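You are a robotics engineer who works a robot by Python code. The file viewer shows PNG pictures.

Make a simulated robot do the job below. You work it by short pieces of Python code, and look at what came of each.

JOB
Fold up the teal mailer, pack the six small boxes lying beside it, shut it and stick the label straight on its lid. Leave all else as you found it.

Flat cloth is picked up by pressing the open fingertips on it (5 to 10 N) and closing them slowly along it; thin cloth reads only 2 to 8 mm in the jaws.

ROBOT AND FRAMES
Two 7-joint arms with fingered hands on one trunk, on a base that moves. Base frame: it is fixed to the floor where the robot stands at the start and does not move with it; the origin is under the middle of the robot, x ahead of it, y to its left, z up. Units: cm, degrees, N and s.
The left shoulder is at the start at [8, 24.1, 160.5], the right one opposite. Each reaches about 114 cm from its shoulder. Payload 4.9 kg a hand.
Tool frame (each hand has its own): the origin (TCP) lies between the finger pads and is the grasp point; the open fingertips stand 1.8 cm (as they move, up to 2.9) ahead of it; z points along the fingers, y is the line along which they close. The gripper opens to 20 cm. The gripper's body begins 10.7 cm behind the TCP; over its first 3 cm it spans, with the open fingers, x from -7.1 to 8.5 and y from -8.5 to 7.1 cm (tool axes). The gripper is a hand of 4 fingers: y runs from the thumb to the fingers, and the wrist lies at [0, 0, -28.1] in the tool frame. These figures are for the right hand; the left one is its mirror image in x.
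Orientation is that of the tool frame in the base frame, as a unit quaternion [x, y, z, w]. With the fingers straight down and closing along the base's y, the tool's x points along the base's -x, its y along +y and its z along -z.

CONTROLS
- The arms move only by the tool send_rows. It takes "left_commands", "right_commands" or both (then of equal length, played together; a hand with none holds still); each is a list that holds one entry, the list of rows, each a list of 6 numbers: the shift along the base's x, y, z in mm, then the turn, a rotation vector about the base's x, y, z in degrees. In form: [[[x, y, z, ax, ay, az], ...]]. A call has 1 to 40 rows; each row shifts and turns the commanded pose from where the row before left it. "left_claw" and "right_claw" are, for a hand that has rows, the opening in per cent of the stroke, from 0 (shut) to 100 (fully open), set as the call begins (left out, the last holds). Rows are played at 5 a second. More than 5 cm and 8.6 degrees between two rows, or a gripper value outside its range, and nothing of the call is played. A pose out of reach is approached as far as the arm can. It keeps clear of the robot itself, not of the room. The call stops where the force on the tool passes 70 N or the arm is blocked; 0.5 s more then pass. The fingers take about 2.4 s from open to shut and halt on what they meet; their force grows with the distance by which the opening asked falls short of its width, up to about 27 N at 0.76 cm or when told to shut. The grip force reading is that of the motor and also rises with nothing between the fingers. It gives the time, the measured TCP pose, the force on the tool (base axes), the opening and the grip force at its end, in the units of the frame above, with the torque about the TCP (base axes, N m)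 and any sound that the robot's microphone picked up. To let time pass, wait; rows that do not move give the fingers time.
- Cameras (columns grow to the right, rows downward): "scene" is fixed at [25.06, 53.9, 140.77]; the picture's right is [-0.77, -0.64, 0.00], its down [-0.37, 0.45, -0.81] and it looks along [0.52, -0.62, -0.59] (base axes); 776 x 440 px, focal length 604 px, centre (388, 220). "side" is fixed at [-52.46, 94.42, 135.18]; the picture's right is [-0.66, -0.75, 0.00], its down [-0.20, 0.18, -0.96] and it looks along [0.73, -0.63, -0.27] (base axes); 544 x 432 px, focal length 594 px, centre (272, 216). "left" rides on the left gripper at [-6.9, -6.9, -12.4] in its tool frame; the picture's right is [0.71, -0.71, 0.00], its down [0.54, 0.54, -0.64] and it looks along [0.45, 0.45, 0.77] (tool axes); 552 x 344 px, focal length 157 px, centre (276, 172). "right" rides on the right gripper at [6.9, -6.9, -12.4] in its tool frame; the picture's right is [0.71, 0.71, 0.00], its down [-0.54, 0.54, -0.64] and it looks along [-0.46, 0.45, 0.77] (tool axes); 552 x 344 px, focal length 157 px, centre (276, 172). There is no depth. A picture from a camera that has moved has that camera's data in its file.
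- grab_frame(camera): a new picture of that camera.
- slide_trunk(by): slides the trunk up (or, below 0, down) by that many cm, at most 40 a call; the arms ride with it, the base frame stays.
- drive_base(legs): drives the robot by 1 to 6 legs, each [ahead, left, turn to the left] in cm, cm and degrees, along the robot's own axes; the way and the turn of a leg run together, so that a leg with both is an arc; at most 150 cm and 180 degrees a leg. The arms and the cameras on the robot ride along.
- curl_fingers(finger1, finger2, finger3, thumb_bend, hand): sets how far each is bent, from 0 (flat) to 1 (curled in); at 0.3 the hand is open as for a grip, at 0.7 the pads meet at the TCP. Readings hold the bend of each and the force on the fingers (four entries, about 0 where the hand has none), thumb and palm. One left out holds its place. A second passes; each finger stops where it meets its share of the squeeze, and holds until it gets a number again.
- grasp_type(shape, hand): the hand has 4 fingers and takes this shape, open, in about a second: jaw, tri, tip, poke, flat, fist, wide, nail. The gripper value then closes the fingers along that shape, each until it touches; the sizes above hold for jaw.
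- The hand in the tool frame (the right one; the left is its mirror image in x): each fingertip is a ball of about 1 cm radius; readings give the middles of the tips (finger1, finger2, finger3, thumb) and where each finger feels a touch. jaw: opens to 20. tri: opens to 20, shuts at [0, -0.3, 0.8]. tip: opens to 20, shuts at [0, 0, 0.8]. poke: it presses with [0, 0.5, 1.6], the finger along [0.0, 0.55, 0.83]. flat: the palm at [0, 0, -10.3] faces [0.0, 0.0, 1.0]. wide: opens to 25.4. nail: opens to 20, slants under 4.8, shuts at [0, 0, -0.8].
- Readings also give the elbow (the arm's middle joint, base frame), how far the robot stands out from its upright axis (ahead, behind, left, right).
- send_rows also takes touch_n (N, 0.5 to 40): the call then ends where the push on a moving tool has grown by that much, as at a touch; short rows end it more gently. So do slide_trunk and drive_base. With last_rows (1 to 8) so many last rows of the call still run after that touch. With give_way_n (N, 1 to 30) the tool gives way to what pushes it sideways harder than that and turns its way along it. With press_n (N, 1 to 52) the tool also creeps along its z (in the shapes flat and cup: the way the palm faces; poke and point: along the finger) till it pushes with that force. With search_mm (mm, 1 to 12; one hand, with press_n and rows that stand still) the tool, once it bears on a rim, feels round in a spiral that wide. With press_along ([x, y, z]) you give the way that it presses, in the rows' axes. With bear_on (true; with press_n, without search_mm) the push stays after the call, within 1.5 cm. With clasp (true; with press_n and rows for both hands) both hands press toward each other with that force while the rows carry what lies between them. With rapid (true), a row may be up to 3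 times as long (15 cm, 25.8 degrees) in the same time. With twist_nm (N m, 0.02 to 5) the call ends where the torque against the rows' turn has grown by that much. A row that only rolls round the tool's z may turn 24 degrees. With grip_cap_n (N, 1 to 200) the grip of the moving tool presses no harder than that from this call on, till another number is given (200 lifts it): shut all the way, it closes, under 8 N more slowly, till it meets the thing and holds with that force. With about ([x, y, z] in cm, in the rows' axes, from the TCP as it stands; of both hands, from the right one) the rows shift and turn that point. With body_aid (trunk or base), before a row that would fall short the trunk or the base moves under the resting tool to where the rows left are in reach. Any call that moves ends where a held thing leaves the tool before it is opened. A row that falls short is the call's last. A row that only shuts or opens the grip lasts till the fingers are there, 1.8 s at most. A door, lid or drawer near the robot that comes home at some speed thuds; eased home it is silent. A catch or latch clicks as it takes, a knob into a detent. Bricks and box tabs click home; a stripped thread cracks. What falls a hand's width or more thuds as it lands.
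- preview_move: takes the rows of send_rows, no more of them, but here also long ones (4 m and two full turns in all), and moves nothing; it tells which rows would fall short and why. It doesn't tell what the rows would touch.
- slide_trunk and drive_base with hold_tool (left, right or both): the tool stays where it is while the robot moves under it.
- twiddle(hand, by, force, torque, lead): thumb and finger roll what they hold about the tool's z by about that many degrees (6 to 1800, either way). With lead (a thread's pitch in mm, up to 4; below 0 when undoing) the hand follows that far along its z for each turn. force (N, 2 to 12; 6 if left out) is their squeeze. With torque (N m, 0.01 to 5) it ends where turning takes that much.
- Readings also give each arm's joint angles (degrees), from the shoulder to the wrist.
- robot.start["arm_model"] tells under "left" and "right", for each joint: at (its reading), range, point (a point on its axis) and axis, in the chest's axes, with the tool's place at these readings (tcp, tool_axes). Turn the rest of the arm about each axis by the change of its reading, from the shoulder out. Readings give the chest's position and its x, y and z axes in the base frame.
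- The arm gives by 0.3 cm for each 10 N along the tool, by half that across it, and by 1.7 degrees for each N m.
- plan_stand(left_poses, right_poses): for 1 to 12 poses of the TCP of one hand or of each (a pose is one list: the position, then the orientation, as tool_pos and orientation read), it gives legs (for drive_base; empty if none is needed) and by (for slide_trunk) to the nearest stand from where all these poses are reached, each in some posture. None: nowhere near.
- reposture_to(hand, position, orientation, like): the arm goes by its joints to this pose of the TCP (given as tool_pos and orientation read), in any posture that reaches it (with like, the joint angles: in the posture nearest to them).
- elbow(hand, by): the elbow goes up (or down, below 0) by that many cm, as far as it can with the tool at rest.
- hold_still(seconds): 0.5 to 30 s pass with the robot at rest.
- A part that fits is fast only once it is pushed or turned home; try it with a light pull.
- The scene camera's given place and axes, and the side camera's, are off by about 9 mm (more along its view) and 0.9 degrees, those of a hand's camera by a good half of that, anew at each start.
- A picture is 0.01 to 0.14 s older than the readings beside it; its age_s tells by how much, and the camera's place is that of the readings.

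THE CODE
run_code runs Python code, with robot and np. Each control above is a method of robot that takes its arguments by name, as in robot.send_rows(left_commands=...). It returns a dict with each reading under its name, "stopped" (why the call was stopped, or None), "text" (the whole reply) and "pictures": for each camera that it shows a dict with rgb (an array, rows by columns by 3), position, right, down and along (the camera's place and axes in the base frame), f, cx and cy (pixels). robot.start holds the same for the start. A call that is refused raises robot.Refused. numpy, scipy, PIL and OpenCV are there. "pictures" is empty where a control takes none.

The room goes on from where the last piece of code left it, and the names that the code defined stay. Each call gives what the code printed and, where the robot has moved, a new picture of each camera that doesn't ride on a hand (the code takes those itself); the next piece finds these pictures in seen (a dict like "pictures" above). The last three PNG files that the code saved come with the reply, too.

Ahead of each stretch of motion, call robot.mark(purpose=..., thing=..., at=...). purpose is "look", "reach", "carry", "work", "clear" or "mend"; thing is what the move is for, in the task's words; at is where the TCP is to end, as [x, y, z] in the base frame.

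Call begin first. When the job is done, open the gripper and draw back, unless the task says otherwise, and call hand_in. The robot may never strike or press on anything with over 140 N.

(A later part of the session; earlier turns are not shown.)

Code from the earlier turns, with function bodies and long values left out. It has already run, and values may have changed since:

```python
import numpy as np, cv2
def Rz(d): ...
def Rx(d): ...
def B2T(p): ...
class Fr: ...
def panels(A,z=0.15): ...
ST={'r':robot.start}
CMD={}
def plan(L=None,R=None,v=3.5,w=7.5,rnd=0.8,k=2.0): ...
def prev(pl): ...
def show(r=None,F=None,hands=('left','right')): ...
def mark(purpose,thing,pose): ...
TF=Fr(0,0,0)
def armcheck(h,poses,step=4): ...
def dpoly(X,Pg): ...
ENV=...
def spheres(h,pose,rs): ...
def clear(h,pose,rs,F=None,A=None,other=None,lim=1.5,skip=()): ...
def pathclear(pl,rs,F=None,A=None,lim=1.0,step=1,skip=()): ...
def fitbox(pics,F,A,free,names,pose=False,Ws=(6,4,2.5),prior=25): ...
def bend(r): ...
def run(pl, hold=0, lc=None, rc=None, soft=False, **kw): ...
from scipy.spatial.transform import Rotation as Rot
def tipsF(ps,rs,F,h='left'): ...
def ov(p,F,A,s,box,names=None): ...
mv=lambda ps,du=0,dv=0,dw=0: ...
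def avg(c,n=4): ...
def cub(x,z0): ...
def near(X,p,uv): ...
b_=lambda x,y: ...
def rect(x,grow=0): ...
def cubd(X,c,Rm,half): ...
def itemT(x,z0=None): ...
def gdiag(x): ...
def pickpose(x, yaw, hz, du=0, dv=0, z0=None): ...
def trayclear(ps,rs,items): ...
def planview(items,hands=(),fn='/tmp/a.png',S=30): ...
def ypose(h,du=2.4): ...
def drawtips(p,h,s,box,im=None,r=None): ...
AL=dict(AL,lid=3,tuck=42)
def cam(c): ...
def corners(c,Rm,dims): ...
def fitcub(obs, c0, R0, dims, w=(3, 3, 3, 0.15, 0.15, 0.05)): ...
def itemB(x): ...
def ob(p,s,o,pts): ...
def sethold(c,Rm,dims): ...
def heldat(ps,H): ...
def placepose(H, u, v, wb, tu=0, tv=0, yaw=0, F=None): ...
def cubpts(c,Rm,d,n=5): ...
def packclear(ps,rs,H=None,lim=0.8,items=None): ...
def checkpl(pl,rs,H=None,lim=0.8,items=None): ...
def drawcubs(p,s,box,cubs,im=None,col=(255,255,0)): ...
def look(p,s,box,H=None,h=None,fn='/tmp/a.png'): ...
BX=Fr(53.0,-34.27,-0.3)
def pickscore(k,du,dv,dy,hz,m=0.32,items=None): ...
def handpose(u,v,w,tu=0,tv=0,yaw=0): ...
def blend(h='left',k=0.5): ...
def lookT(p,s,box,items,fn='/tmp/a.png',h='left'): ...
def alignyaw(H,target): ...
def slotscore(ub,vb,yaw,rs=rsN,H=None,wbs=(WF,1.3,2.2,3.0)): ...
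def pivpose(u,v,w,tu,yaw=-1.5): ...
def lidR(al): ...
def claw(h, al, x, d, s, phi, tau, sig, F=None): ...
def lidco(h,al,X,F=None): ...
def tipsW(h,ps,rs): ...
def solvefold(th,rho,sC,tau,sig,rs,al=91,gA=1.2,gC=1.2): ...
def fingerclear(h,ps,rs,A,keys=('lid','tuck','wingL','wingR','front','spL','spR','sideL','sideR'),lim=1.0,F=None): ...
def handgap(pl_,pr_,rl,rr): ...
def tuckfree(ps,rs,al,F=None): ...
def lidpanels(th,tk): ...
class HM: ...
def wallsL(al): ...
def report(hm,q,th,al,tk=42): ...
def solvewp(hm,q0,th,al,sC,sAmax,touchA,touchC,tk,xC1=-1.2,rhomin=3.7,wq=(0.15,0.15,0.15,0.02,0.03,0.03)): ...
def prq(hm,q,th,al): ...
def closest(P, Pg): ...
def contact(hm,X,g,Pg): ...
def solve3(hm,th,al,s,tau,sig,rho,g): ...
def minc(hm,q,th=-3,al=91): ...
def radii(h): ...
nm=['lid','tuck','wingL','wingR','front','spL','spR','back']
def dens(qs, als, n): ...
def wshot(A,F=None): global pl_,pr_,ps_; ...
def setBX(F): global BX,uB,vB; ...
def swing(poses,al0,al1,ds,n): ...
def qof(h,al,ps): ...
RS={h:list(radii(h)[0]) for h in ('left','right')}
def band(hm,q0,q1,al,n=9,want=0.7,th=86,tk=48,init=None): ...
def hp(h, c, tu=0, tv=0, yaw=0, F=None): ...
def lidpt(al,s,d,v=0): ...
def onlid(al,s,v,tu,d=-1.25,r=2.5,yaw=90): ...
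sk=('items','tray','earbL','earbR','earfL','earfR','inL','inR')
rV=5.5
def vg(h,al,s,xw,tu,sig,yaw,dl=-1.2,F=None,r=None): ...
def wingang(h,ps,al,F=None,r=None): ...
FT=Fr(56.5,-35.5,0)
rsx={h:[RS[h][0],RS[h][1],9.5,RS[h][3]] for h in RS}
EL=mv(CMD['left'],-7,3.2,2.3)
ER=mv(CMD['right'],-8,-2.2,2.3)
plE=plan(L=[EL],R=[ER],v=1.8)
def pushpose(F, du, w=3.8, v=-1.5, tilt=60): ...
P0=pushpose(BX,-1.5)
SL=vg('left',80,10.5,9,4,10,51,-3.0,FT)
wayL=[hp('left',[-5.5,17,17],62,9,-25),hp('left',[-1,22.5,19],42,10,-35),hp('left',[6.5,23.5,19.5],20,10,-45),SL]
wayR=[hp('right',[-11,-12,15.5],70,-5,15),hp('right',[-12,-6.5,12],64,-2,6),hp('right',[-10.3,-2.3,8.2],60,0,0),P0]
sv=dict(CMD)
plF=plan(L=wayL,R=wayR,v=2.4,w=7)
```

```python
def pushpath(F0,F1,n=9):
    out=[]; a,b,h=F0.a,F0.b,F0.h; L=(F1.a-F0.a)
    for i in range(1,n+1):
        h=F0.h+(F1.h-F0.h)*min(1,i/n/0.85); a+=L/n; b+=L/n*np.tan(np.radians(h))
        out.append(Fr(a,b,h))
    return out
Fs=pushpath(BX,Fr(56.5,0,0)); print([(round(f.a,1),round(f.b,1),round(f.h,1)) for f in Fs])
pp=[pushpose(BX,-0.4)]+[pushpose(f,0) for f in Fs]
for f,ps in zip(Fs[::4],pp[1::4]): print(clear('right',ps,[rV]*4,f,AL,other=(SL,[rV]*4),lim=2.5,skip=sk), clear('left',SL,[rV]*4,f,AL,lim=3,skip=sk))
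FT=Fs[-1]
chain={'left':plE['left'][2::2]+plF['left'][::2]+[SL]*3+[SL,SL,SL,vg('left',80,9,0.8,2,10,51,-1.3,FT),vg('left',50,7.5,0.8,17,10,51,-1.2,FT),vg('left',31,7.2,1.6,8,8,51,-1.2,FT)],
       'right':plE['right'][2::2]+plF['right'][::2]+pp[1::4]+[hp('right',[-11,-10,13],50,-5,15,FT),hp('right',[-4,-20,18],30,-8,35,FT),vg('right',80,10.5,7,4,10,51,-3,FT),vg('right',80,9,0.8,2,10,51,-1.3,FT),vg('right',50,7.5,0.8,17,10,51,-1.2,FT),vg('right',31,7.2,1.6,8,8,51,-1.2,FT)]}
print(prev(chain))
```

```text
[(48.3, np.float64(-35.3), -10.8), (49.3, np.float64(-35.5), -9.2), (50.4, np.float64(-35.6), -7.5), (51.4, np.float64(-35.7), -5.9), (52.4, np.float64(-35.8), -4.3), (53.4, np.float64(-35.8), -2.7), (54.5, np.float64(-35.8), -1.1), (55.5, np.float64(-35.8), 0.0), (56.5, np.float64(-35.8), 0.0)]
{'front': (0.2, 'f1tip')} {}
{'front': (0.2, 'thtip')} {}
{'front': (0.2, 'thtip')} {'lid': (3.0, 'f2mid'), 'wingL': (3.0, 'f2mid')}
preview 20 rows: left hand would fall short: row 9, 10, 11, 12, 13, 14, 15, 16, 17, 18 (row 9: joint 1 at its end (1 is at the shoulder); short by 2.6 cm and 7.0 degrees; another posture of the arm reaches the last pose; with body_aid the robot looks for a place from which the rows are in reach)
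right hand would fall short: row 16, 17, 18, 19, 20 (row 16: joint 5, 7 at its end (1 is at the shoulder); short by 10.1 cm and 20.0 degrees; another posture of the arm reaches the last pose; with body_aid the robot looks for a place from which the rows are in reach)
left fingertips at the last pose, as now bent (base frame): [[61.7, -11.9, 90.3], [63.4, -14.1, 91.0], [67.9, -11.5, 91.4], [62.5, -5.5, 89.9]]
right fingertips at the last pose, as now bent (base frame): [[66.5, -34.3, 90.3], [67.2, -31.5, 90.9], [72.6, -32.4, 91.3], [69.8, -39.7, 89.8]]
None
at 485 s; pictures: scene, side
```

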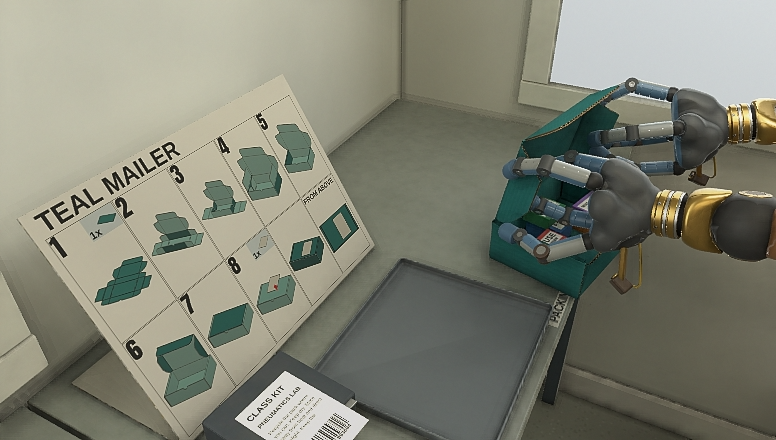

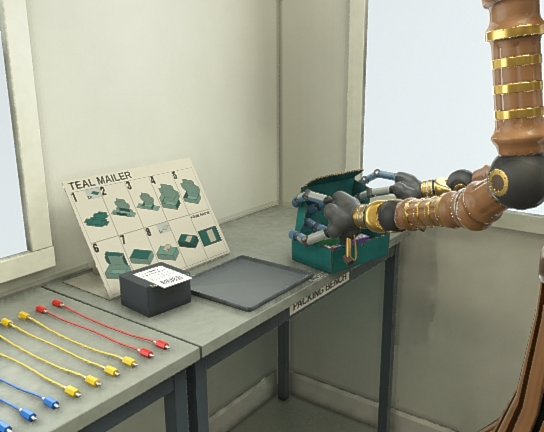

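```python
def pitch(ps,deg,yawd=0):
    # wrist up by deg about the TCP; yaw about the vertical
    z=ps[1][:,2]; ax=np.cross([0,0,1.],z); ax/=np.linalg.norm(ax)
    return ps[0],Rz(yawd)@Rot.from_rotvec(ax*np.radians(deg)).as_matrix()@ps[1]
EL=pitch(mv(CMD['left'],-6.5,2.8,2.5),24,3); ER=pitch(mv(CMD['right'],-7.5,-2.0,2.3),22,0)
plE=plan(L=[EL],R=[ER],v=1.6,w=5)
def axT(ps): z=TF.R.T@ps[1][:,2]; return round(np.degrees(np.arctan2(z[1],z[0]))),round(np.degrees(np.arcsin(z[2])))
print(axT(CMD['left']),axT(EL),axT(CMD['right']),axT(ER))
wayL=[hp('left',[-5.3,17,17],38,0,-22),hp('left',[-1,22.5,19],25,3,-32),hp('left',[6.5,23.5,19.5],13,7,-42),SL]
P0=pushpose(BX,-1.5,tilt=52,w=3.6)
wayR=[hp('right',[-10.5,-11.5,15],52,-10,15),hp('right',[-11.5,-6.5,11.5],52,-5,6),hp('right',[-9.8,-2.3,7.8],52,0,0),P0]
sv=dict(CMD); CMD.update(left=EL,right=ER); plF=plan(L=wayL,R=wayR,v=2.4,w=7); CMD.update(sv)
pp=[pushpose(BX,-0.4,tilt=52,w=3.6)]+[pushpose(f,0,tilt=52,w=3.6) for f in Fs]
tailL=[SL]*3+[SL,SL,SL,vg('left',80,9,0.8,2,10,51,-1.3,FT),vg('left',50,7.5,0.8,17,10,51,-1.2,FT),vg('left',31,7.2,1.6,8,8,51,-1.2,FT)]
tailR=pp[1::4]+[hp('right',[-11,-10,13],44,-5,15,FT),hp('right',[-4,-20,18],28,-8,35,FT),vg('right',80,10.5,7,4,10,51,-3,FT),vg('right',80,9,0.8,2,10,51,-1.3,FT),vg('right',50,7.5,0.8,17,10,51,-1.2,FT),vg('right',31,7.2,1.6,8,8,51,-1.2,FT)]
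chain={'left':plE['left']+plF['left']+tailL,'right':plE['right']+plF['right']+tailR}
print(len(plE['left']),len(plF['left'])); print(prev(chain))
pathclear(plE,rsx,BX,AL,lim=1.2,skip=sk)
for i in range(len(plF['left'])):
    f=min(1,(i+1)/5)
    for h,o in (('left','right'),('right','left')):
        g=lambda k:np.array(rsx[k])*(1-f)+rV*f
        c=clear(h,plF[h][i],g(h),BX,AL,other=(plF[o][i],g(o)),lim=2.0,skip=sk)
        if c: print(i,h[0],c)
for f,ps in zip(Fs[::4],pp[1::4]): print(clear('right',ps,[rV]*4,f,AL,other=(SL,[rV]*4),lim=2.5,skip=sk),tipsF(ps,[rV]*4,f,'right').round(1).tolist())
```

```text
(-8, -11) (-5, -35) (12, -16) (12, -38)
7 15
preview 31 rows: every row is in reach
left fingertips at the last pose, as now bent (base frame): [[61.7, -11.8, 90.3], [63.4, -14.1, 91.0], [67.9, -11.5, 91.3], [62.5, -5.5, 89.9]]
right fingertips at the last pose, as now bent (base frame): [[66.5, -34.3, 90.3], [67.1, -31.5, 90.9], [72.6, -32.4, 91.4], [69.8, -39.7, 89.8]]
None
0 l {'lid': (0.9, 'f2tip'), 'wingL': (1.1, 'thtip')}
14 r {'front': (1.7, 'thtip')}
{'front': (0.2, 'f1tip')} [[-8.8, 2.4, 3.6], [-4.0, 2.4, 9.7], [-4.0, -5.4, 9.7], [-8.8, -5.4, 3.6]]
{'front': (0.2, 'f1tip')} [[-8.8, 2.4, 3.6], [-4.0, 2.4, 9.7], [-4.0, -5.4, 9.7], [-8.8, -5.4, 3.6]]
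{'front': (0.2, 'f1tip')} [[-8.8, 2.4, 3.6], [-4.0, 2.4, 9.7], [-4.0, -5.4, 9.7], [-8.8, -5.4, 3.6]]
at 485 s; pictures: scene, side
```

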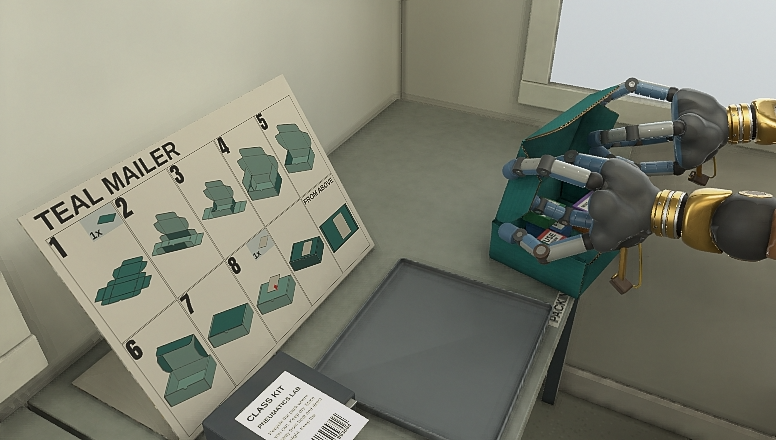

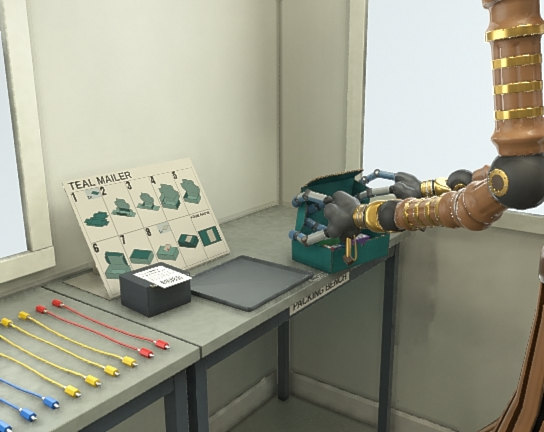

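```python
mark('mend','teal mailer, slid toward the bench edge',EL)
for h in ('left','right'):
    r=robot.curl_fingers(finger3=float(bend(9.5)),hand=h); ST['r']=r
show(F=BX)
ff=[max(ST['r'].get(h+'_finger_forces',[0])) if False else 0 for h in RS]
ok=all(not any(ST['r'].get(h+'_touch') or [None]) for h in RS)
print('free',ok,radii('left')[0],radii('right')[0])
if ok:
    run(plE); show(F=BX)
pl_=avg('left',2); pr_=avg('right',2); ps_=avg('scene',2)
ov(ps_,BX,AL,5,(450,70,680,310),nm+['sideL']).save('/tmp/a.png')
ov(pl_,BX,AL,2.4,(0,0,552,344),nm+['sideL','sideR']).save('/tmp/b.png'); ov(pr_,BX,AL,2.4,(0,0,552,344),nm+['sideL','sideR']).save('/tmp/c.png')
```

```text
t 487.9 stopped None | chest [-0.77, -28.67, 158.65] []
  left tcp [ 3.52  9.28 12.58] err [ 0.   -0.23  0.  ] 0.1 F [-0.3  0.3 -0.2] M [ 0.03  0.   -0.02] w 4.91 ff [0.1, 0.0, 0.0, 0.1, 0.0, 0.1]
     tips [[4.2, 8.5, 11.2], [4.7, 7.3, 13.8], [5.5, 14.5, 20.3], [3.2, 14.7, 9.1]] q [-17, -15, -14, 87, -105, -24, 50] elbowT [-7. -2. 35.]
  right tcp [  1.35 -10.79  13.73] err [-0.11  0.19 -0.07] 0.4 F [-0.3 -0.1  0.4] M [-0.03 -0.01  0.01] w 4.96 ff [0.0, 0.0, 0.0, 0.0, 0.0, 0.0]
     tips [[1.5, -9.9, 12.3], [1.5, -8.4, 14.7], [6.1, -14.0, 21.3], [3.4, -15.8, 10.4]] q [-17, -31, 6, 103, -9, 3, -47] elbowT [-18. -58.  39.]
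free True [1.5  2.51 9.49 6.36] [1.45 2.5  9.46 6.25]
t 489.8 stopped None | chest [-0.76, -28.65, 158.79] []
  left tcp [-2.99 12.1  14.99] err [-0.01 -0.21 -0.09] 0.4 F [-0.5  0.3  0.6] M [-0.04 -0.01  0.01] w 4.9 ff [0.0, 0.1, 0.0, 0.1, 0.0, 0.0]
     tips [[-2.9, 11.3, 13.5], [-1.3, 10.2, 15.7], [1.6, 17.8, 21.1], [-4.9, 17.2, 11.8]] q [-18, -22, -12, 111, -35, -41, -20] elbowT [-12.  -0.  36.]
  right tcp [ -6.11 -12.77  16.12] err [-0.06  0.21  0.02] 0.2 F [0.6 0.3 0.5] M [-0.01 -0.    0.01] w 4.94 ff [0.0, 0.0, 0.1, 0.1, 0.0, 0.0]
     tips [[-6.5, -12.1, 14.6], [-5.7, -10.2, 16.7], [1.1, -14.9, 22.0], [-5.2, -18.2, 13.1]] q [-23, -40, 7, 124, -4, -32, -49] elbowT [-22. -63.  42.]
at 490 s; pictures: scene, side, a.png, b.png, c.png
```

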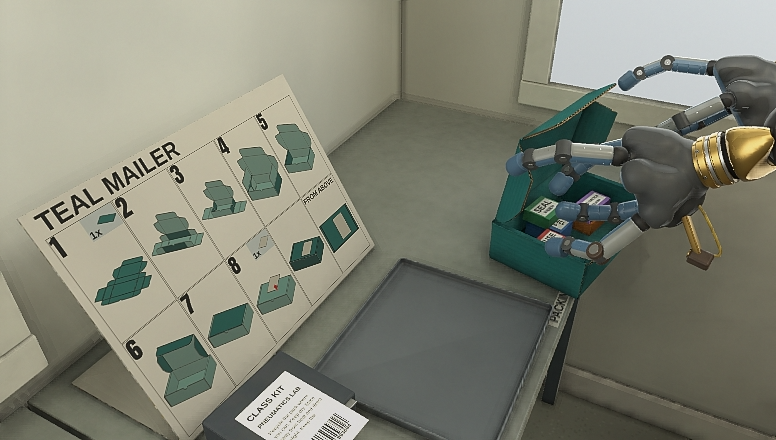

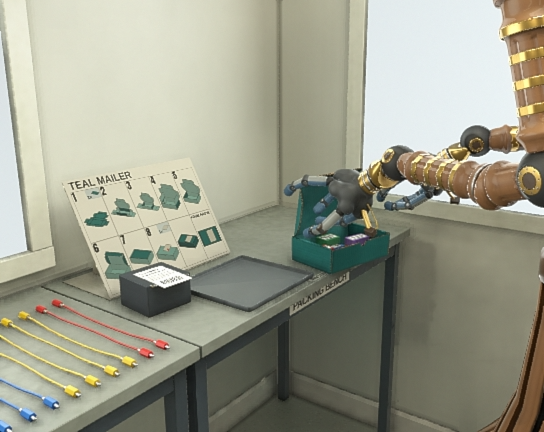

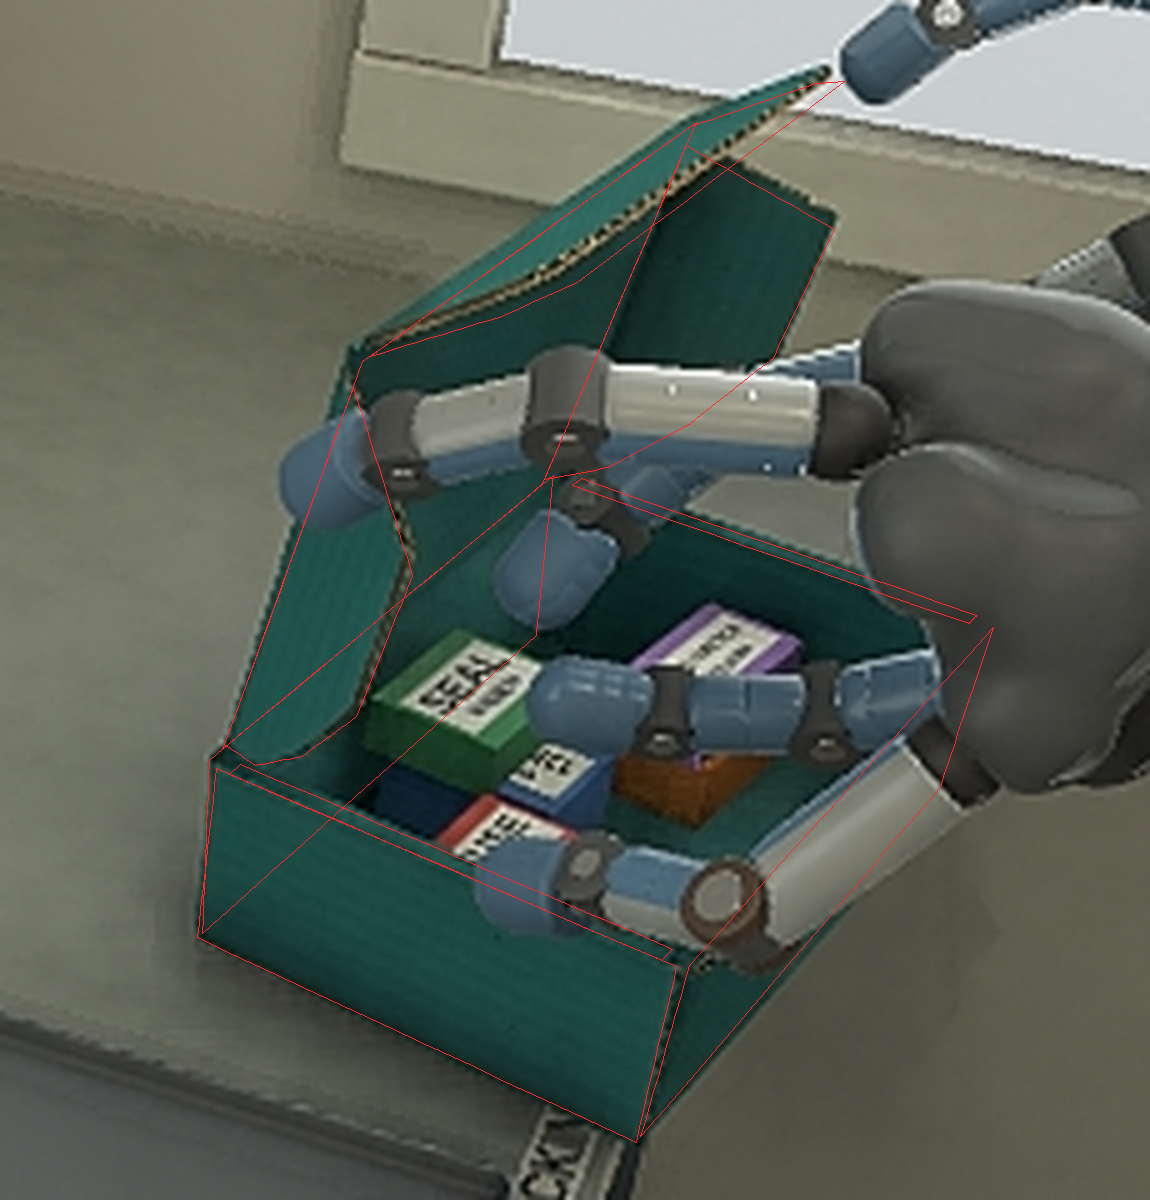

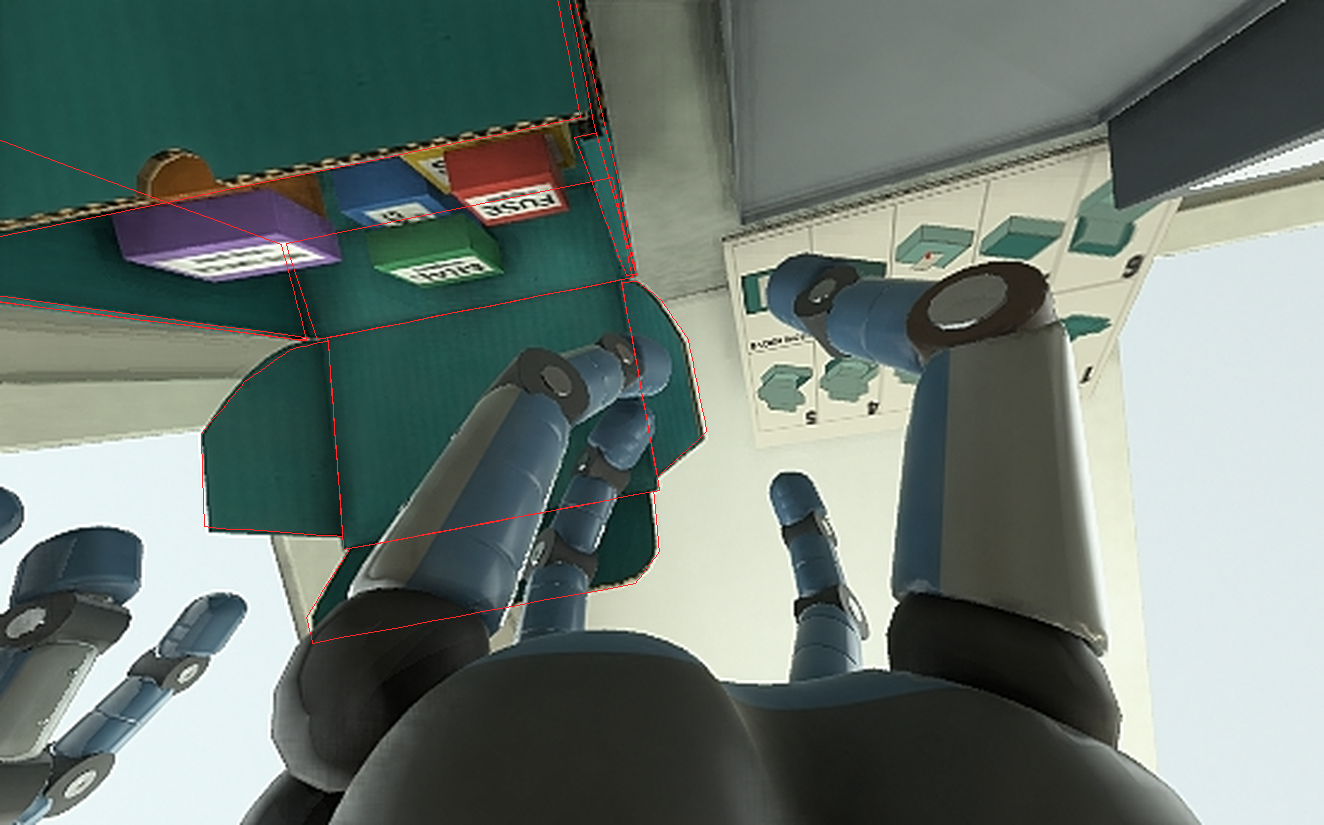

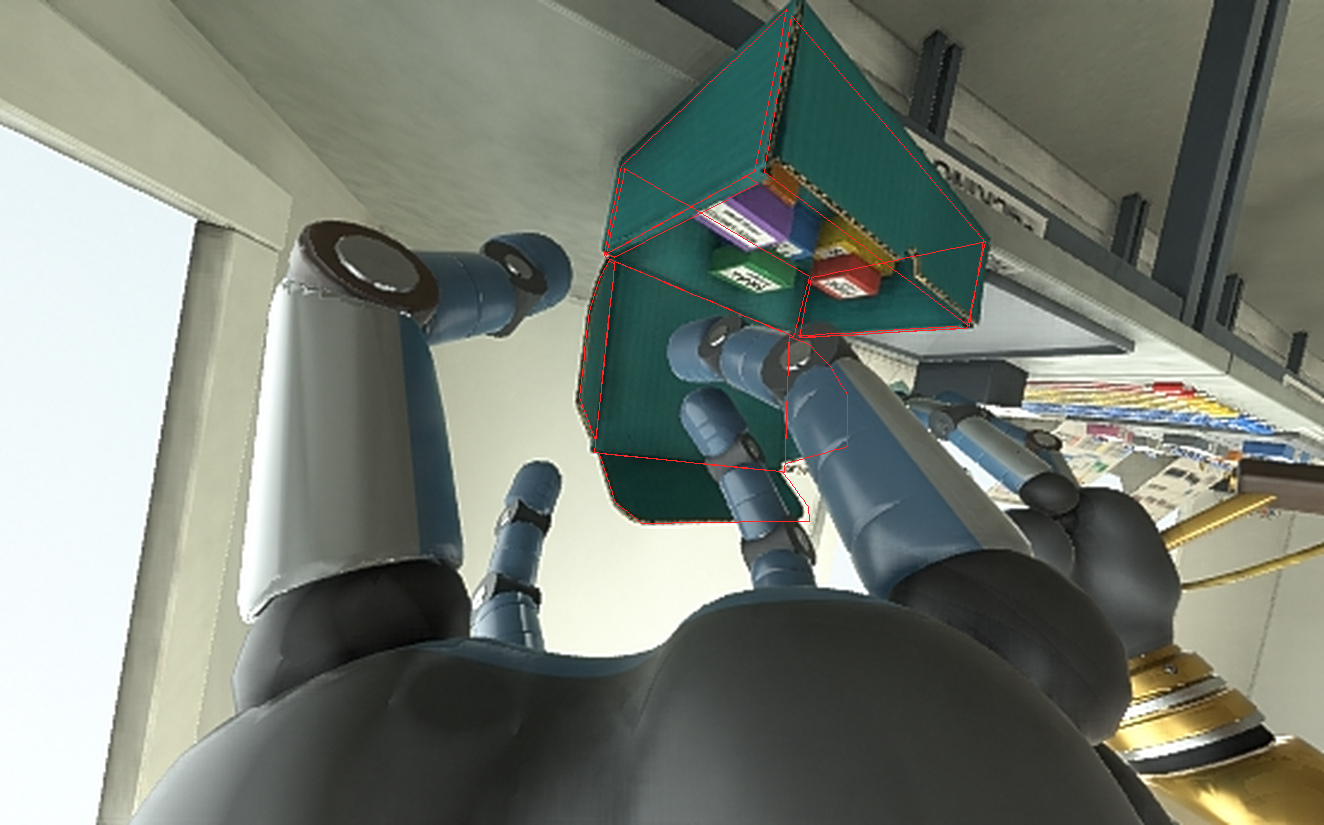

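```python
blend('left',0.6); blend('right',0.6)
plF=plan(L=wayL,R=wayR,v=2.4,w=7)
armcheck('right',plF['right']+pp,step=2)
print(B2T(np.array(ST['r']['right_elbow'])), ST['r']['stands out'])
print(ENV['wallR'],ENV['frame'])
```

```text
r [ 38. -46.  16.] [-14. -40.   3. 123.  -0. -32. -56.] 0.0 elbow [-23. -58.  42.] wrist [ 16. -50.  33.]
r [ 37. -45.  16.] [ -9. -41.  -4. 123. -14. -30. -39.] 0.0 elbow [-25. -56.  43.] wrist [ 14. -47.  33.]
r [ 35. -44.  16.] [-16. -42.  -7. 123. -37. -36.  -7.] 0.0 elbow [-25. -59.  43.] wrist [ 12. -44.  33.]
r [ 34. -42.  14.] [-31. -39.  -6. 120. -50. -48.  17.] 0.0 elbow [-20. -64.  41.] wrist [ 12. -40.  31.]
r [ 34. -40.  12.] [-42. -34.  -5. 116. -53. -58.  29.] 0.0 elbow [-15. -66.  39.] wrist [ 12. -36.  30.]
r [ 35. -37.  10.] [-48. -29.  -4. 110. -54. -63.  34.] 0.0 elbow [-11. -65.  38.] wrist [ 13. -33.  28.]
r [ 37. -35.   8.] [-50. -24.  -3. 105. -54. -65.  37.] 0.0 elbow [ -8. -63.  36.] wrist [ 15. -31.  26.]
r [ 39. -35.   7.] [-51. -22.  -2. 102. -53. -64.  38.] 0.0 elbow [ -7. -62.  36.] wrist [ 17. -30.  24.]
r [ 41. -35.   7.] [-50. -21.   1. 101. -51. -60.  34.] 0.0 elbow [ -7. -61.  36.] wrist [ 19. -31.  24.]
r [ 43. -36.   7.] [-47. -22.   3. 101. -49. -54.  28.] 0.0 elbow [ -7. -61.  36.] wrist [ 21. -33.  24.]
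r [ 45. -37.   7.] [-44. -21.   5. 101. -45. -49.  22.] 0.0 elbow [ -7. -61.  36.] wrist [ 23. -35.  24.]
r [ 47. -37.   7.] [-41. -20.   6. 100. -41. -43.  14.] 0.0 elbow [ -7. -60.  36.] wrist [ 25. -37.  24.]
r [ 49. -37.   7.] [-39. -19.   7.  99. -38. -41.   9.] 0.0 elbow [ -7. -59.  35.] wrist [ 27. -37.  24.]
r [ 49. -37.   7.] [-36. -18.   5.  99. -38. -40.   8.] 0.0 elbow [ -7. -58.  35.] wrist [ 27. -37.  24.]
[-22.1282404  -62.59717866  41.91      ] [61.2, 30.0, 34.8, 41.8]
([-200, -100, -80], [200, -73.3, 200]) ([-50, -100, 5], [75, -71.3, 100])
at 490 s; pictures: none, as the robot has not moved
```

```python
def pushposeL(F,du,w=3.6,v=-1.0,tilt=48,tv=10):
    ps=hp('left',[0,0,0],tilt,0,0,F); ps=(ps[0],F.R@Rx(0)@F.R.T@ps[1])
    c=np.array([-7.39-0.25-1.1+du,v,w])+0.707*rV*np.array([np.cos(np.radians(tilt)),0,np.sin(np.radians(tilt))])
    return hp('left',c,tilt,0,0,F)
P0=pushposeL(BX,-1.5)
wayL=[hp('left',[-8.0,9,14],50,0,-10),hp('left',[-9.5,3,10.5],48,0,-3),P0]
SR=hp('right',[0,-19.5,19.5],24,-4,38)
wayR=[hp('right',[-4,-17,18],38,-10,30),SR]
plF=plan(L=wayL,R=wayR,v=2.0,w=6)
pp=[pushposeL(BX,-0.4)]+[pushposeL(f,0) for f in Fs]
print(len(plF['left']))
for i in range(len(plF['left'])):
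    f=min(1,(i+1)/5)
    for h,o in (('left','right'),('right','left')):
        g=lambda k:np.array(rsx[k])*(1-f)+rV*f
        c=clear(h,plF[h][i],g(h),BX,AL,other=(plF[o][i],g(o)),lim=2.5,skip=sk)
        if c: print(i,h[0],c)
for f,ps in zip(Fs[::2],pp[1::2]): print(clear('left',ps,[rV]*4,f,AL,other=(SR,[rV]*4),lim=2.5,skip=sk), clear('right',SR,[rV]*4,f,AL,lim=3,skip=sk))
tailR=[vg('right',80,10.5,7,4,10,51,-3,FT),vg('right',80,9,0.8,2,10,51,-1.3,FT),vg('right',50,7.5,0.8,17,10,51,-1.2,FT),vg('right',31,7.2,1.6,8,8,51,-1.2,FT)]
tailL=[vg('left',80,10.5,7,4,10,51,-3,FT),vg('left',80,9,0.8,2,10,51,-1.3,FT),vg('left',50,7.5,0.8,17,10,51,-1.2,FT),vg('left',31,7.2,1.6,8,8,51,-1.2,FT)]
armcheck('right',plF['right']+tailR,step=2); armcheck('left',plF['left']+pp,step=4)
print(prev({'left':plF['left']+pp+[hp('left',[-10,8,13],42,3,-15,FT),hp('left',[-4,19,18],26,7,-35,FT)]+tailL,'right':plF['right']+[SR]*(len(pp)+2)+tailR}))
```

```text
12
8 r {'wingR': (2.4, 'f2tip')}
9 l {'front': (2.2, 'thtip')}
9 r {'tuck': (2.2, 'f2mid'), 'wingR': (2.0, 'f2tip')}
10 l {'front': (1.8, 'thtip')}
10 r {'tuck': (2.0, 'f2mid'), 'wingR': (1.9, 'f2tip')}
11 l {'front': (1.6, 'f1tip')}
11 r {'tuck': (1.9, 'f2mid'), 'wingR': (1.9, 'f2tip')}
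{'front': (0.1, 'f1tip')} {'tuck': (2.9, 'f2mid'), 'wingR': (2.5, 'f2tip')}
{'front': (0.1, 'thtip')} {}
{'front': (0.1, 'f1tip')} {}
{'front': (0.1, 'f1tip')} {}
{'front': (0.1, 'thtip')} {}
r [ 39. -47.  16.] [-14. -39.   4. 124.   3. -34. -59.] 0.0 elbow [-23. -58.  41.] wrist [ 17. -51.  34.]
r [ 39. -48.  17.] [ -7. -37.   2. 127.   2. -44. -61.] 0.0 elbow [-22. -55.  41.] wrist [ 19. -51.  37.]
r [ 39. -50.  18.] [ -3. -34.   0. 130.  -0. -54. -58.] 0.0 elbow [-21. -53.  40.] wrist [ 21. -51.  39.]
r [ 40. -52.  19.] [ -1. -30.   1. 131.  -0. -65. -60.] 0.0 elbow [-18. -52.  38.] wrist [ 24. -52.  42.]
r [ 41. -53.  20.] [ -0. -24.   2. 130.   1. -76. -66.] 0.0 elbow [-14. -52.  36.] wrist [ 27. -53.  44.]
r [ 43. -54.  20.] [  0. -19.   2. 129.   0. -85. -71.] 0.0 elbow [-10. -52.  35.] wrist [ 31. -53.  45.]
r [ 66. -53.  17.] [   6.   24.    0.   79.   10. -100.  -99.] 0.0 elbow [ 23. -54.  40.] wrist [ 64. -58.  45.]
r [ 61. -47.  13.] [  2.   8.  -2.  94.  10. -85. -93.] 0.0 elbow [ 11. -52.  35.] wrist [ 53. -52.  40.]
r [ 59. -47.  11.] [  2.  11.  -2.  88.   8. -92. -94.] 0.0 elbow [ 14. -52.  36.] wrist [ 55. -51.  39.]
l [ 46. -23.  15.] [-24. -22.  -8. 112. -34. -43. -18.] 0.0 elbow [-11.   1.  36.] wrist [ 24. -20.  31.]
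l [ 40. -26.  14.] [-33. -26.  -6. 115. -30. -46. -16.] 0.0 elbow [-13.   5.  37.] wrist [ 19. -21.  32.]
l [ 38. -31.  10.] [-38. -21. -10. 107. -38. -49.   2.] 0.0 elbow [-9.  3. 36.] wrist [ 18. -27.  29.]
l [ 40. -35.   7.] [-41. -16. -10.  99. -40. -49.   9.] 0.0 elbow [-6.  1. 35.] wrist [ 20. -30.  26.]
l [ 45. -36.   7.] [-41.  -9. -10.  93. -42. -54.  15.] 0.0 elbow [-2. -2. 34.] wrist [ 24. -34.  26.]
l [ 49. -37.   7.] [-41.  -3. -10.  87. -43. -58.  20.] 0.0 elbow [ 2. -5. 34.] wrist [ 28. -37.  26.]
l [ 50. -37.   7.] [-40.  -2.  -9.  86. -43. -57.  20.] 0.0 elbow [ 3. -6. 34.] wrist [ 29. -37.  26.]
preview 28 rows: every row is in reach
left fingertips at the last pose, as now bent (base frame): [[61.7, -11.7, 90.4], [63.4, -14.0, 91.0], [72.5, -10.4, 92.1], [62.6, -5.4, 89.9]]
right fingertips at the last pose, as now bent (base frame): [[66.5, -34.4, 90.3], [67.2, -31.7, 90.9], [76.8, -31.3, 91.9], [69.9, -39.9, 89.8]]
None
at 490 s; pictures: scene, side
```

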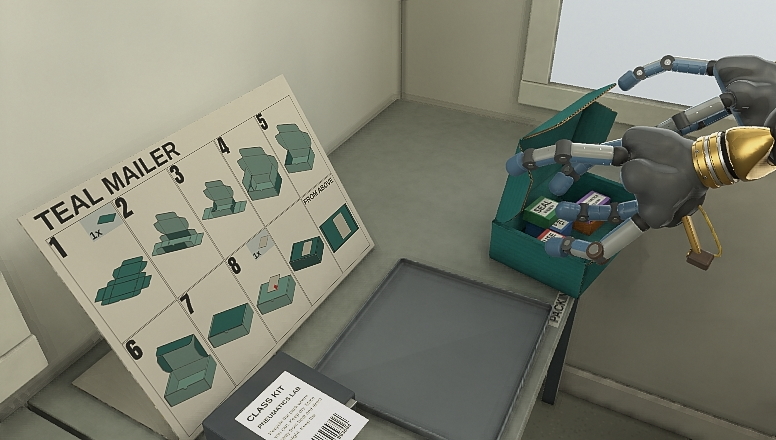

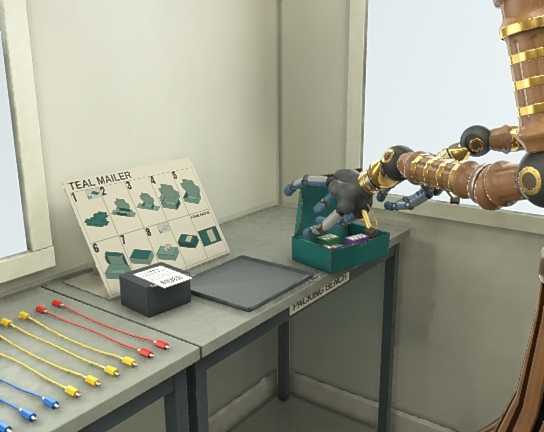

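```python
SR=hp('right',[-0.8,-20.2,19.5],24,-4,38)
plF=plan(L=wayL,R=[wayR[0],SR],v=2.0,w=6)
pl5={'left':plF['left']+pp,'right':plF['right']+[SR]*len(pp)}
mark('mend','teal mailer, push it back onto the bench',pp[-1])
run(pl5,lc=45,rc=45,hold=1)
show(F=FT)
print(radii('left'),radii('right'))
AL.update(lid=14,wingL=53,wingR=54,tuck=43)
pl_=avg('left',2); pr_=avg('right',2); ps_=avg('scene',2)
ov(ps_,FT,AL,4,(400,50,680,310),nm+['sideL']).save('/tmp/a.png')
ov(pl_,FT,AL,2.4,(0,0,552,344),nm+['sideL','sideR']).save('/tmp/b.png'); ov(pr_,FT,AL,2.4,(0,0,552,344),nm+['sideL','sideR']).save('/tmp/c.png')
```

```text
t 494.6 stopped None | chest [-0.65, -28.63, 158.76] []
  left tcp [-6.75 -1.19  7.04] err [-0.02 -0.19  0.01] 0.3 F [-0.3  0.1 -0.5] M [-0.01  0.03  0.07] w 8.91 ff [0.2, 0.0, 0.0, 0.1, 0.4, 0.0]
     tips [[-8.8, -5.1, 3.6], [-3.7, -5.1, 9.3], [-3.6, 2.7, 9.5], [-8.8, 2.8, 3.6]] q [-10, -3, -38, 87, -43, -56, 18] elbowT [ 2. -6. 34.]
  right tcp [-14.64 -18.95  20.2 ] err [ 0.01 -0.15 -0.03] 0.2 F [0.5 0.1 0.5] M [0.   0.01 0.01] w 8.88 ff [0.0, 0.0, 0.1, 0.0, 0.0, 0.0]
     tips [[-18.9, -17.1, 17.4], [-12.5, -13.8, 20.2], [-9.6, -20.8, 21.6], [-16.1, -24.1, 18.8]] q [-23, -22, 20, 130, 4, -86, -63] elbowT [-10. -58.  36.]
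(array([5.49, 5.34, 5.53, 5.6 ]), array([0.78, 0.76, 0.71, 0.8 ])) (array([5.42, 5.47, 5.52, 5.51]), array([0.77, 0.81, 0.83, 0.79]))
at 495 s; pictures: scene, side, a.png, b.png, c.png
```

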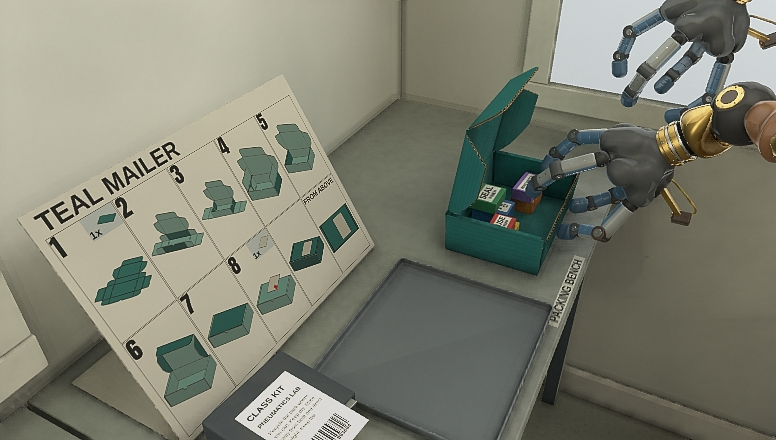

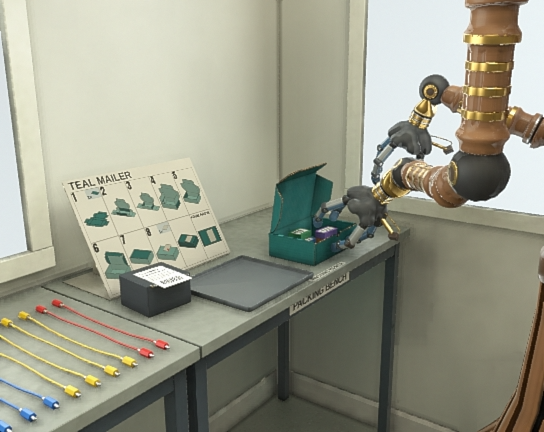

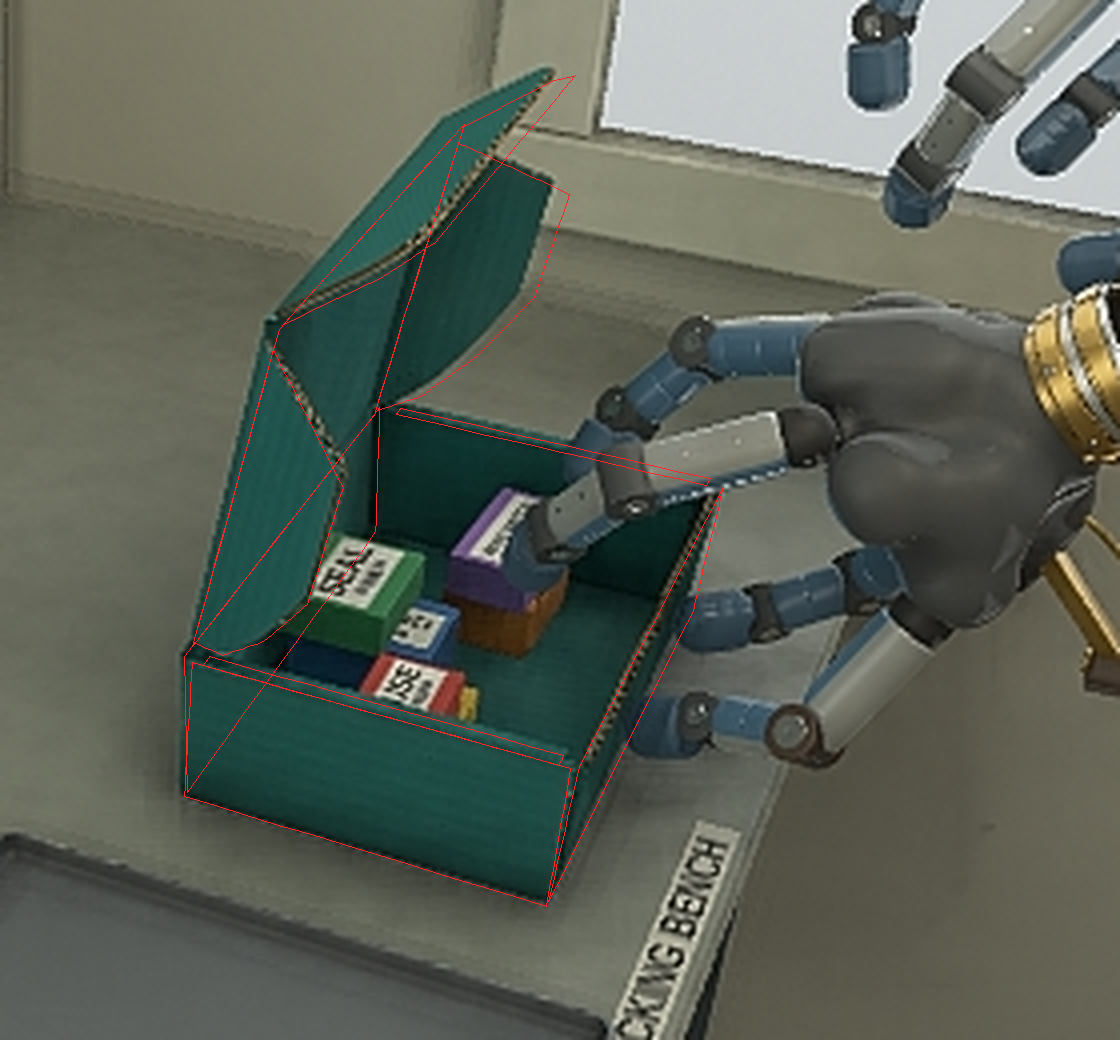

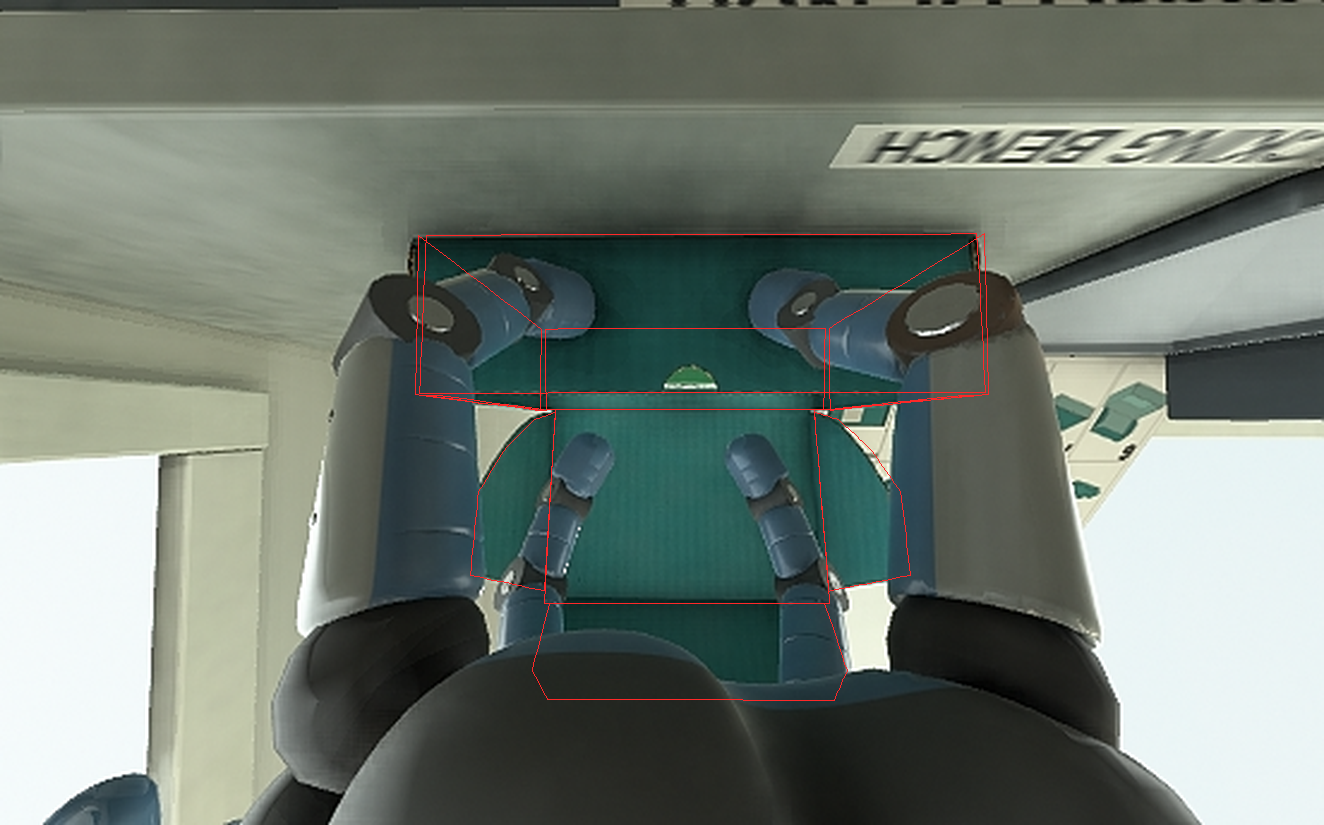

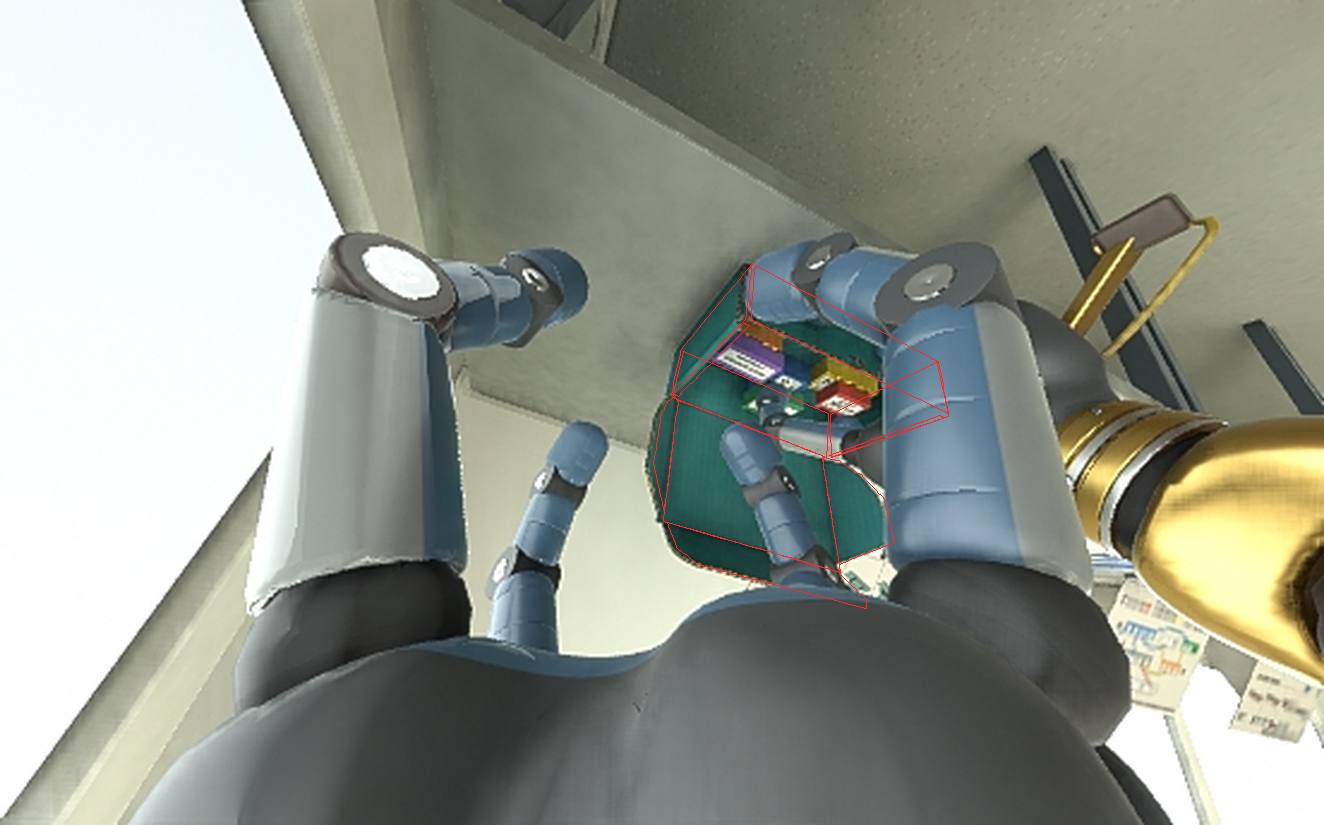

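```python
F2,A2=fitbox([pl_,pr_,ps_],FT,dict(AL,lid=12.5),['lid','wingL','wingR','tuck'],['wingL','wingR','tuck','sideL','sideR','lid','base'],pose=True,Ws=(4,2.5))
setBX(Fr(56.5,-35.95,0)); AL.update(lid=12.5,wingL=53,wingR=53,tuck=44); aN=81.5
blend('left',0.7); blend('right',0.7)
VL=vg('left',aN,10.3,5.6,1,10,51,-2.3); VR=vg('right',aN,10.3,5.6,1,10,51,-2.3)
print(BX.inv(VL[0]).round(1))
wayL=[mv(CMD['left'],-2,1.5,2.5),hp('left',[-7,12,14.5],38,4,-18),hp('left',[-1,22,17.5],22,8,-36),hp('left',[7,22.5,17.8],7,10,-48),hp('left',[8.6,19.5,17.3],2,10,-51),VL]
wayR=[hp('right',[-2,-22,19],16,-8,40),hp('right',[7,-22.5,17.8],7,-10,48),hp('right',[8.6,-19.5,17.3],2,-10,51),VR]
plG=plan(L=wayL,R=wayR,v=2.8,w=7.5); print(len(plG['left']))
pathclear(plG,{'left':[rV]*4,'right':[rV]*4},BX,AL,lim=1.5,skip=sk)
print(prev(plG))
```

```text
fit {'lid': (12.8, 0.4), 'wingL': (54.8, 2.1), 'wingR': (55.7, 1.2), 'tuck': (47.0, 1.4), 'a': (56.7, 0.0), 'b': (-36.0, 0.0), 'h': (0.7, 0.2)} 167 0.46
[ 9.2 15.6 17. ]
18
Traceback (most recent call last):
  File "code264", line 9, in <module>
    pathclear(plG,{'left':[rV]*4,'right':[rV]*4},BX,AL,lim=1.5,skip=sk)
    ~~~~~~~~~^^^^^^^^^^^^^^^^^^^^^^^^^^^^^^^^^^^^^^^^^^^^^^^^^^^^^^^^^^
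  File "code23", line 9, in pathclear
    c=clear(h,poses[h],rs[h],F(i) if callable(F) else F,A(i) if callable(A) else A,other=(poses[o],rs[o]),lim=lim,skip=skip)
TypeError: bad operand type for unary -: 'tuple'
at 495 s; pictures: none, as the robot has not moved
```

```python
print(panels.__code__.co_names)
import types
def names_of(f):
    out=set(f.__code__.co_names)
    for c in f.__code__.co_consts:
        if isinstance(c,types.CodeType): out|=set(c.co_names)
    return out
mine={'VL','VR','SL','SR','EL','ER','FT','Fs','P0','RS','LA','RA','TAB','WP','WQ','A1','A2','F0','F2','QX','hm','hp','vg','pp','pre','way','ex','sk','nm','b','r','q','a0','ins','init','pitch','swing','dens','band','contact','closest','radii','rest','chain','full','seq','e0','sv','ok','ff','c1','c2','d','m','hd','am','qn','qs','t0'}
for n,f in list(globals().items()):
    if isinstance(f,types.FunctionType) and f.__code__.co_filename.startswith('code') and int(f.__code__.co_filename[4:])<228:
        x=names_of(f)&mine
        if x: print(n,f.__code__.co_filename,x)
```

```text
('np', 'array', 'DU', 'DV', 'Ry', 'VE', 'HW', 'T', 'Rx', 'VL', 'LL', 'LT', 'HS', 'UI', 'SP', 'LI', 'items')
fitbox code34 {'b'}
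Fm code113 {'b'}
at 495 s; pictures: none, as the robot has not moved
```

```python
VL=10.4; del VR
setBX(Fr(56.6,-36.0,0.4)); AL.update(lid=12.6,wingL=54,wingR=55,tuck=46)
print(panels(AL)['lid'].round(2),panels(AL)['tuck'].round(2))
gL=vg('left',aN,10.3,5.6,1,10,51,-2.3); gR=vg('right',aN,10.3,5.6,1,10,51,-2.3)
wayL=[mv(CMD['left'],-2,1.5,2.5),hp('left',[-7,12,14.5],38,4,-18),hp('left',[-1,22,17.5],22,8,-36),hp('left',[7,22.5,17.8],7,10,-48),hp('left',[9.0,19.5,17.3],2,10,-51),gL]
wayR=[hp('right',[-2,-22,19],16,-8,40),hp('right',[7,-22.5,17.8],7,-10,48),hp('right',[9.0,-19.5,17.3],2,-10,51),gR]
plG=plan(L=wayL,R=wayR,v=2.8,w=7.5); print(len(plG['left']))
pathclear(plG,{'left':[rV]*4,'right':[rV]*4},BX,AL,lim=1.5,skip=sk)
print(prev(plG))
```

```text
[[  7.84  10.4    6.59]
 [  5.68  10.4   20.88]
 [  5.68 -10.4   20.88]
 [  7.84 -10.4    6.59]] [[  5.68  10.    20.88]
 [  2.17  10.    23.37]
 [  0.9    8.6   24.28]
 [  0.9   -8.6   24.28]
 [  2.17 -10.    23.37]
 [  5.68 -10.    20.88]]
18
0 l {'front': (0.8, 'thtip')}
11 r {'frame': (1.4, 'cam')}
15 r {'lid': (1.4, 'f2mid'), 'wingR': (1.4, 'f2mid')}
16 l {'lid': (1.3, 'f2dist'), 'tuck': (1.4, 'f2mid'), 'wingL': (1.3, 'f2dist')}
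16 r {'lid': (1.2, 'f2dist'), 'tuck': (1.4, 'f2mid'), 'wingR': (1.2, 'f2dist')}
17 l {'lid': (1.2, 'f2dist'), 'tuck': (1.4, 'f2mid'), 'wingL': (1.2, 'f2tip')}
17 r {'lid': (1.2, 'f2dist'), 'tuck': (1.4, 'f2mid'), 'wingR': (1.2, 'f2tip')}
preview 18 rows: every row is in reach
left fingertips at the last pose, as now bent (base frame): [[63.1, -7.0, 96.0], [69.2, -11.6, 97.1], [74.0, -5.7, 96.4], [68.0, -1.0, 95.3]]
right fingertips at the last pose, as now bent (base frame): [[69.9, -38.2, 96.0], [73.4, -31.3, 97.1], [80.4, -34.7, 96.2], [76.9, -41.6, 95.2]]
None
at 495 s; pictures: scene, side
```

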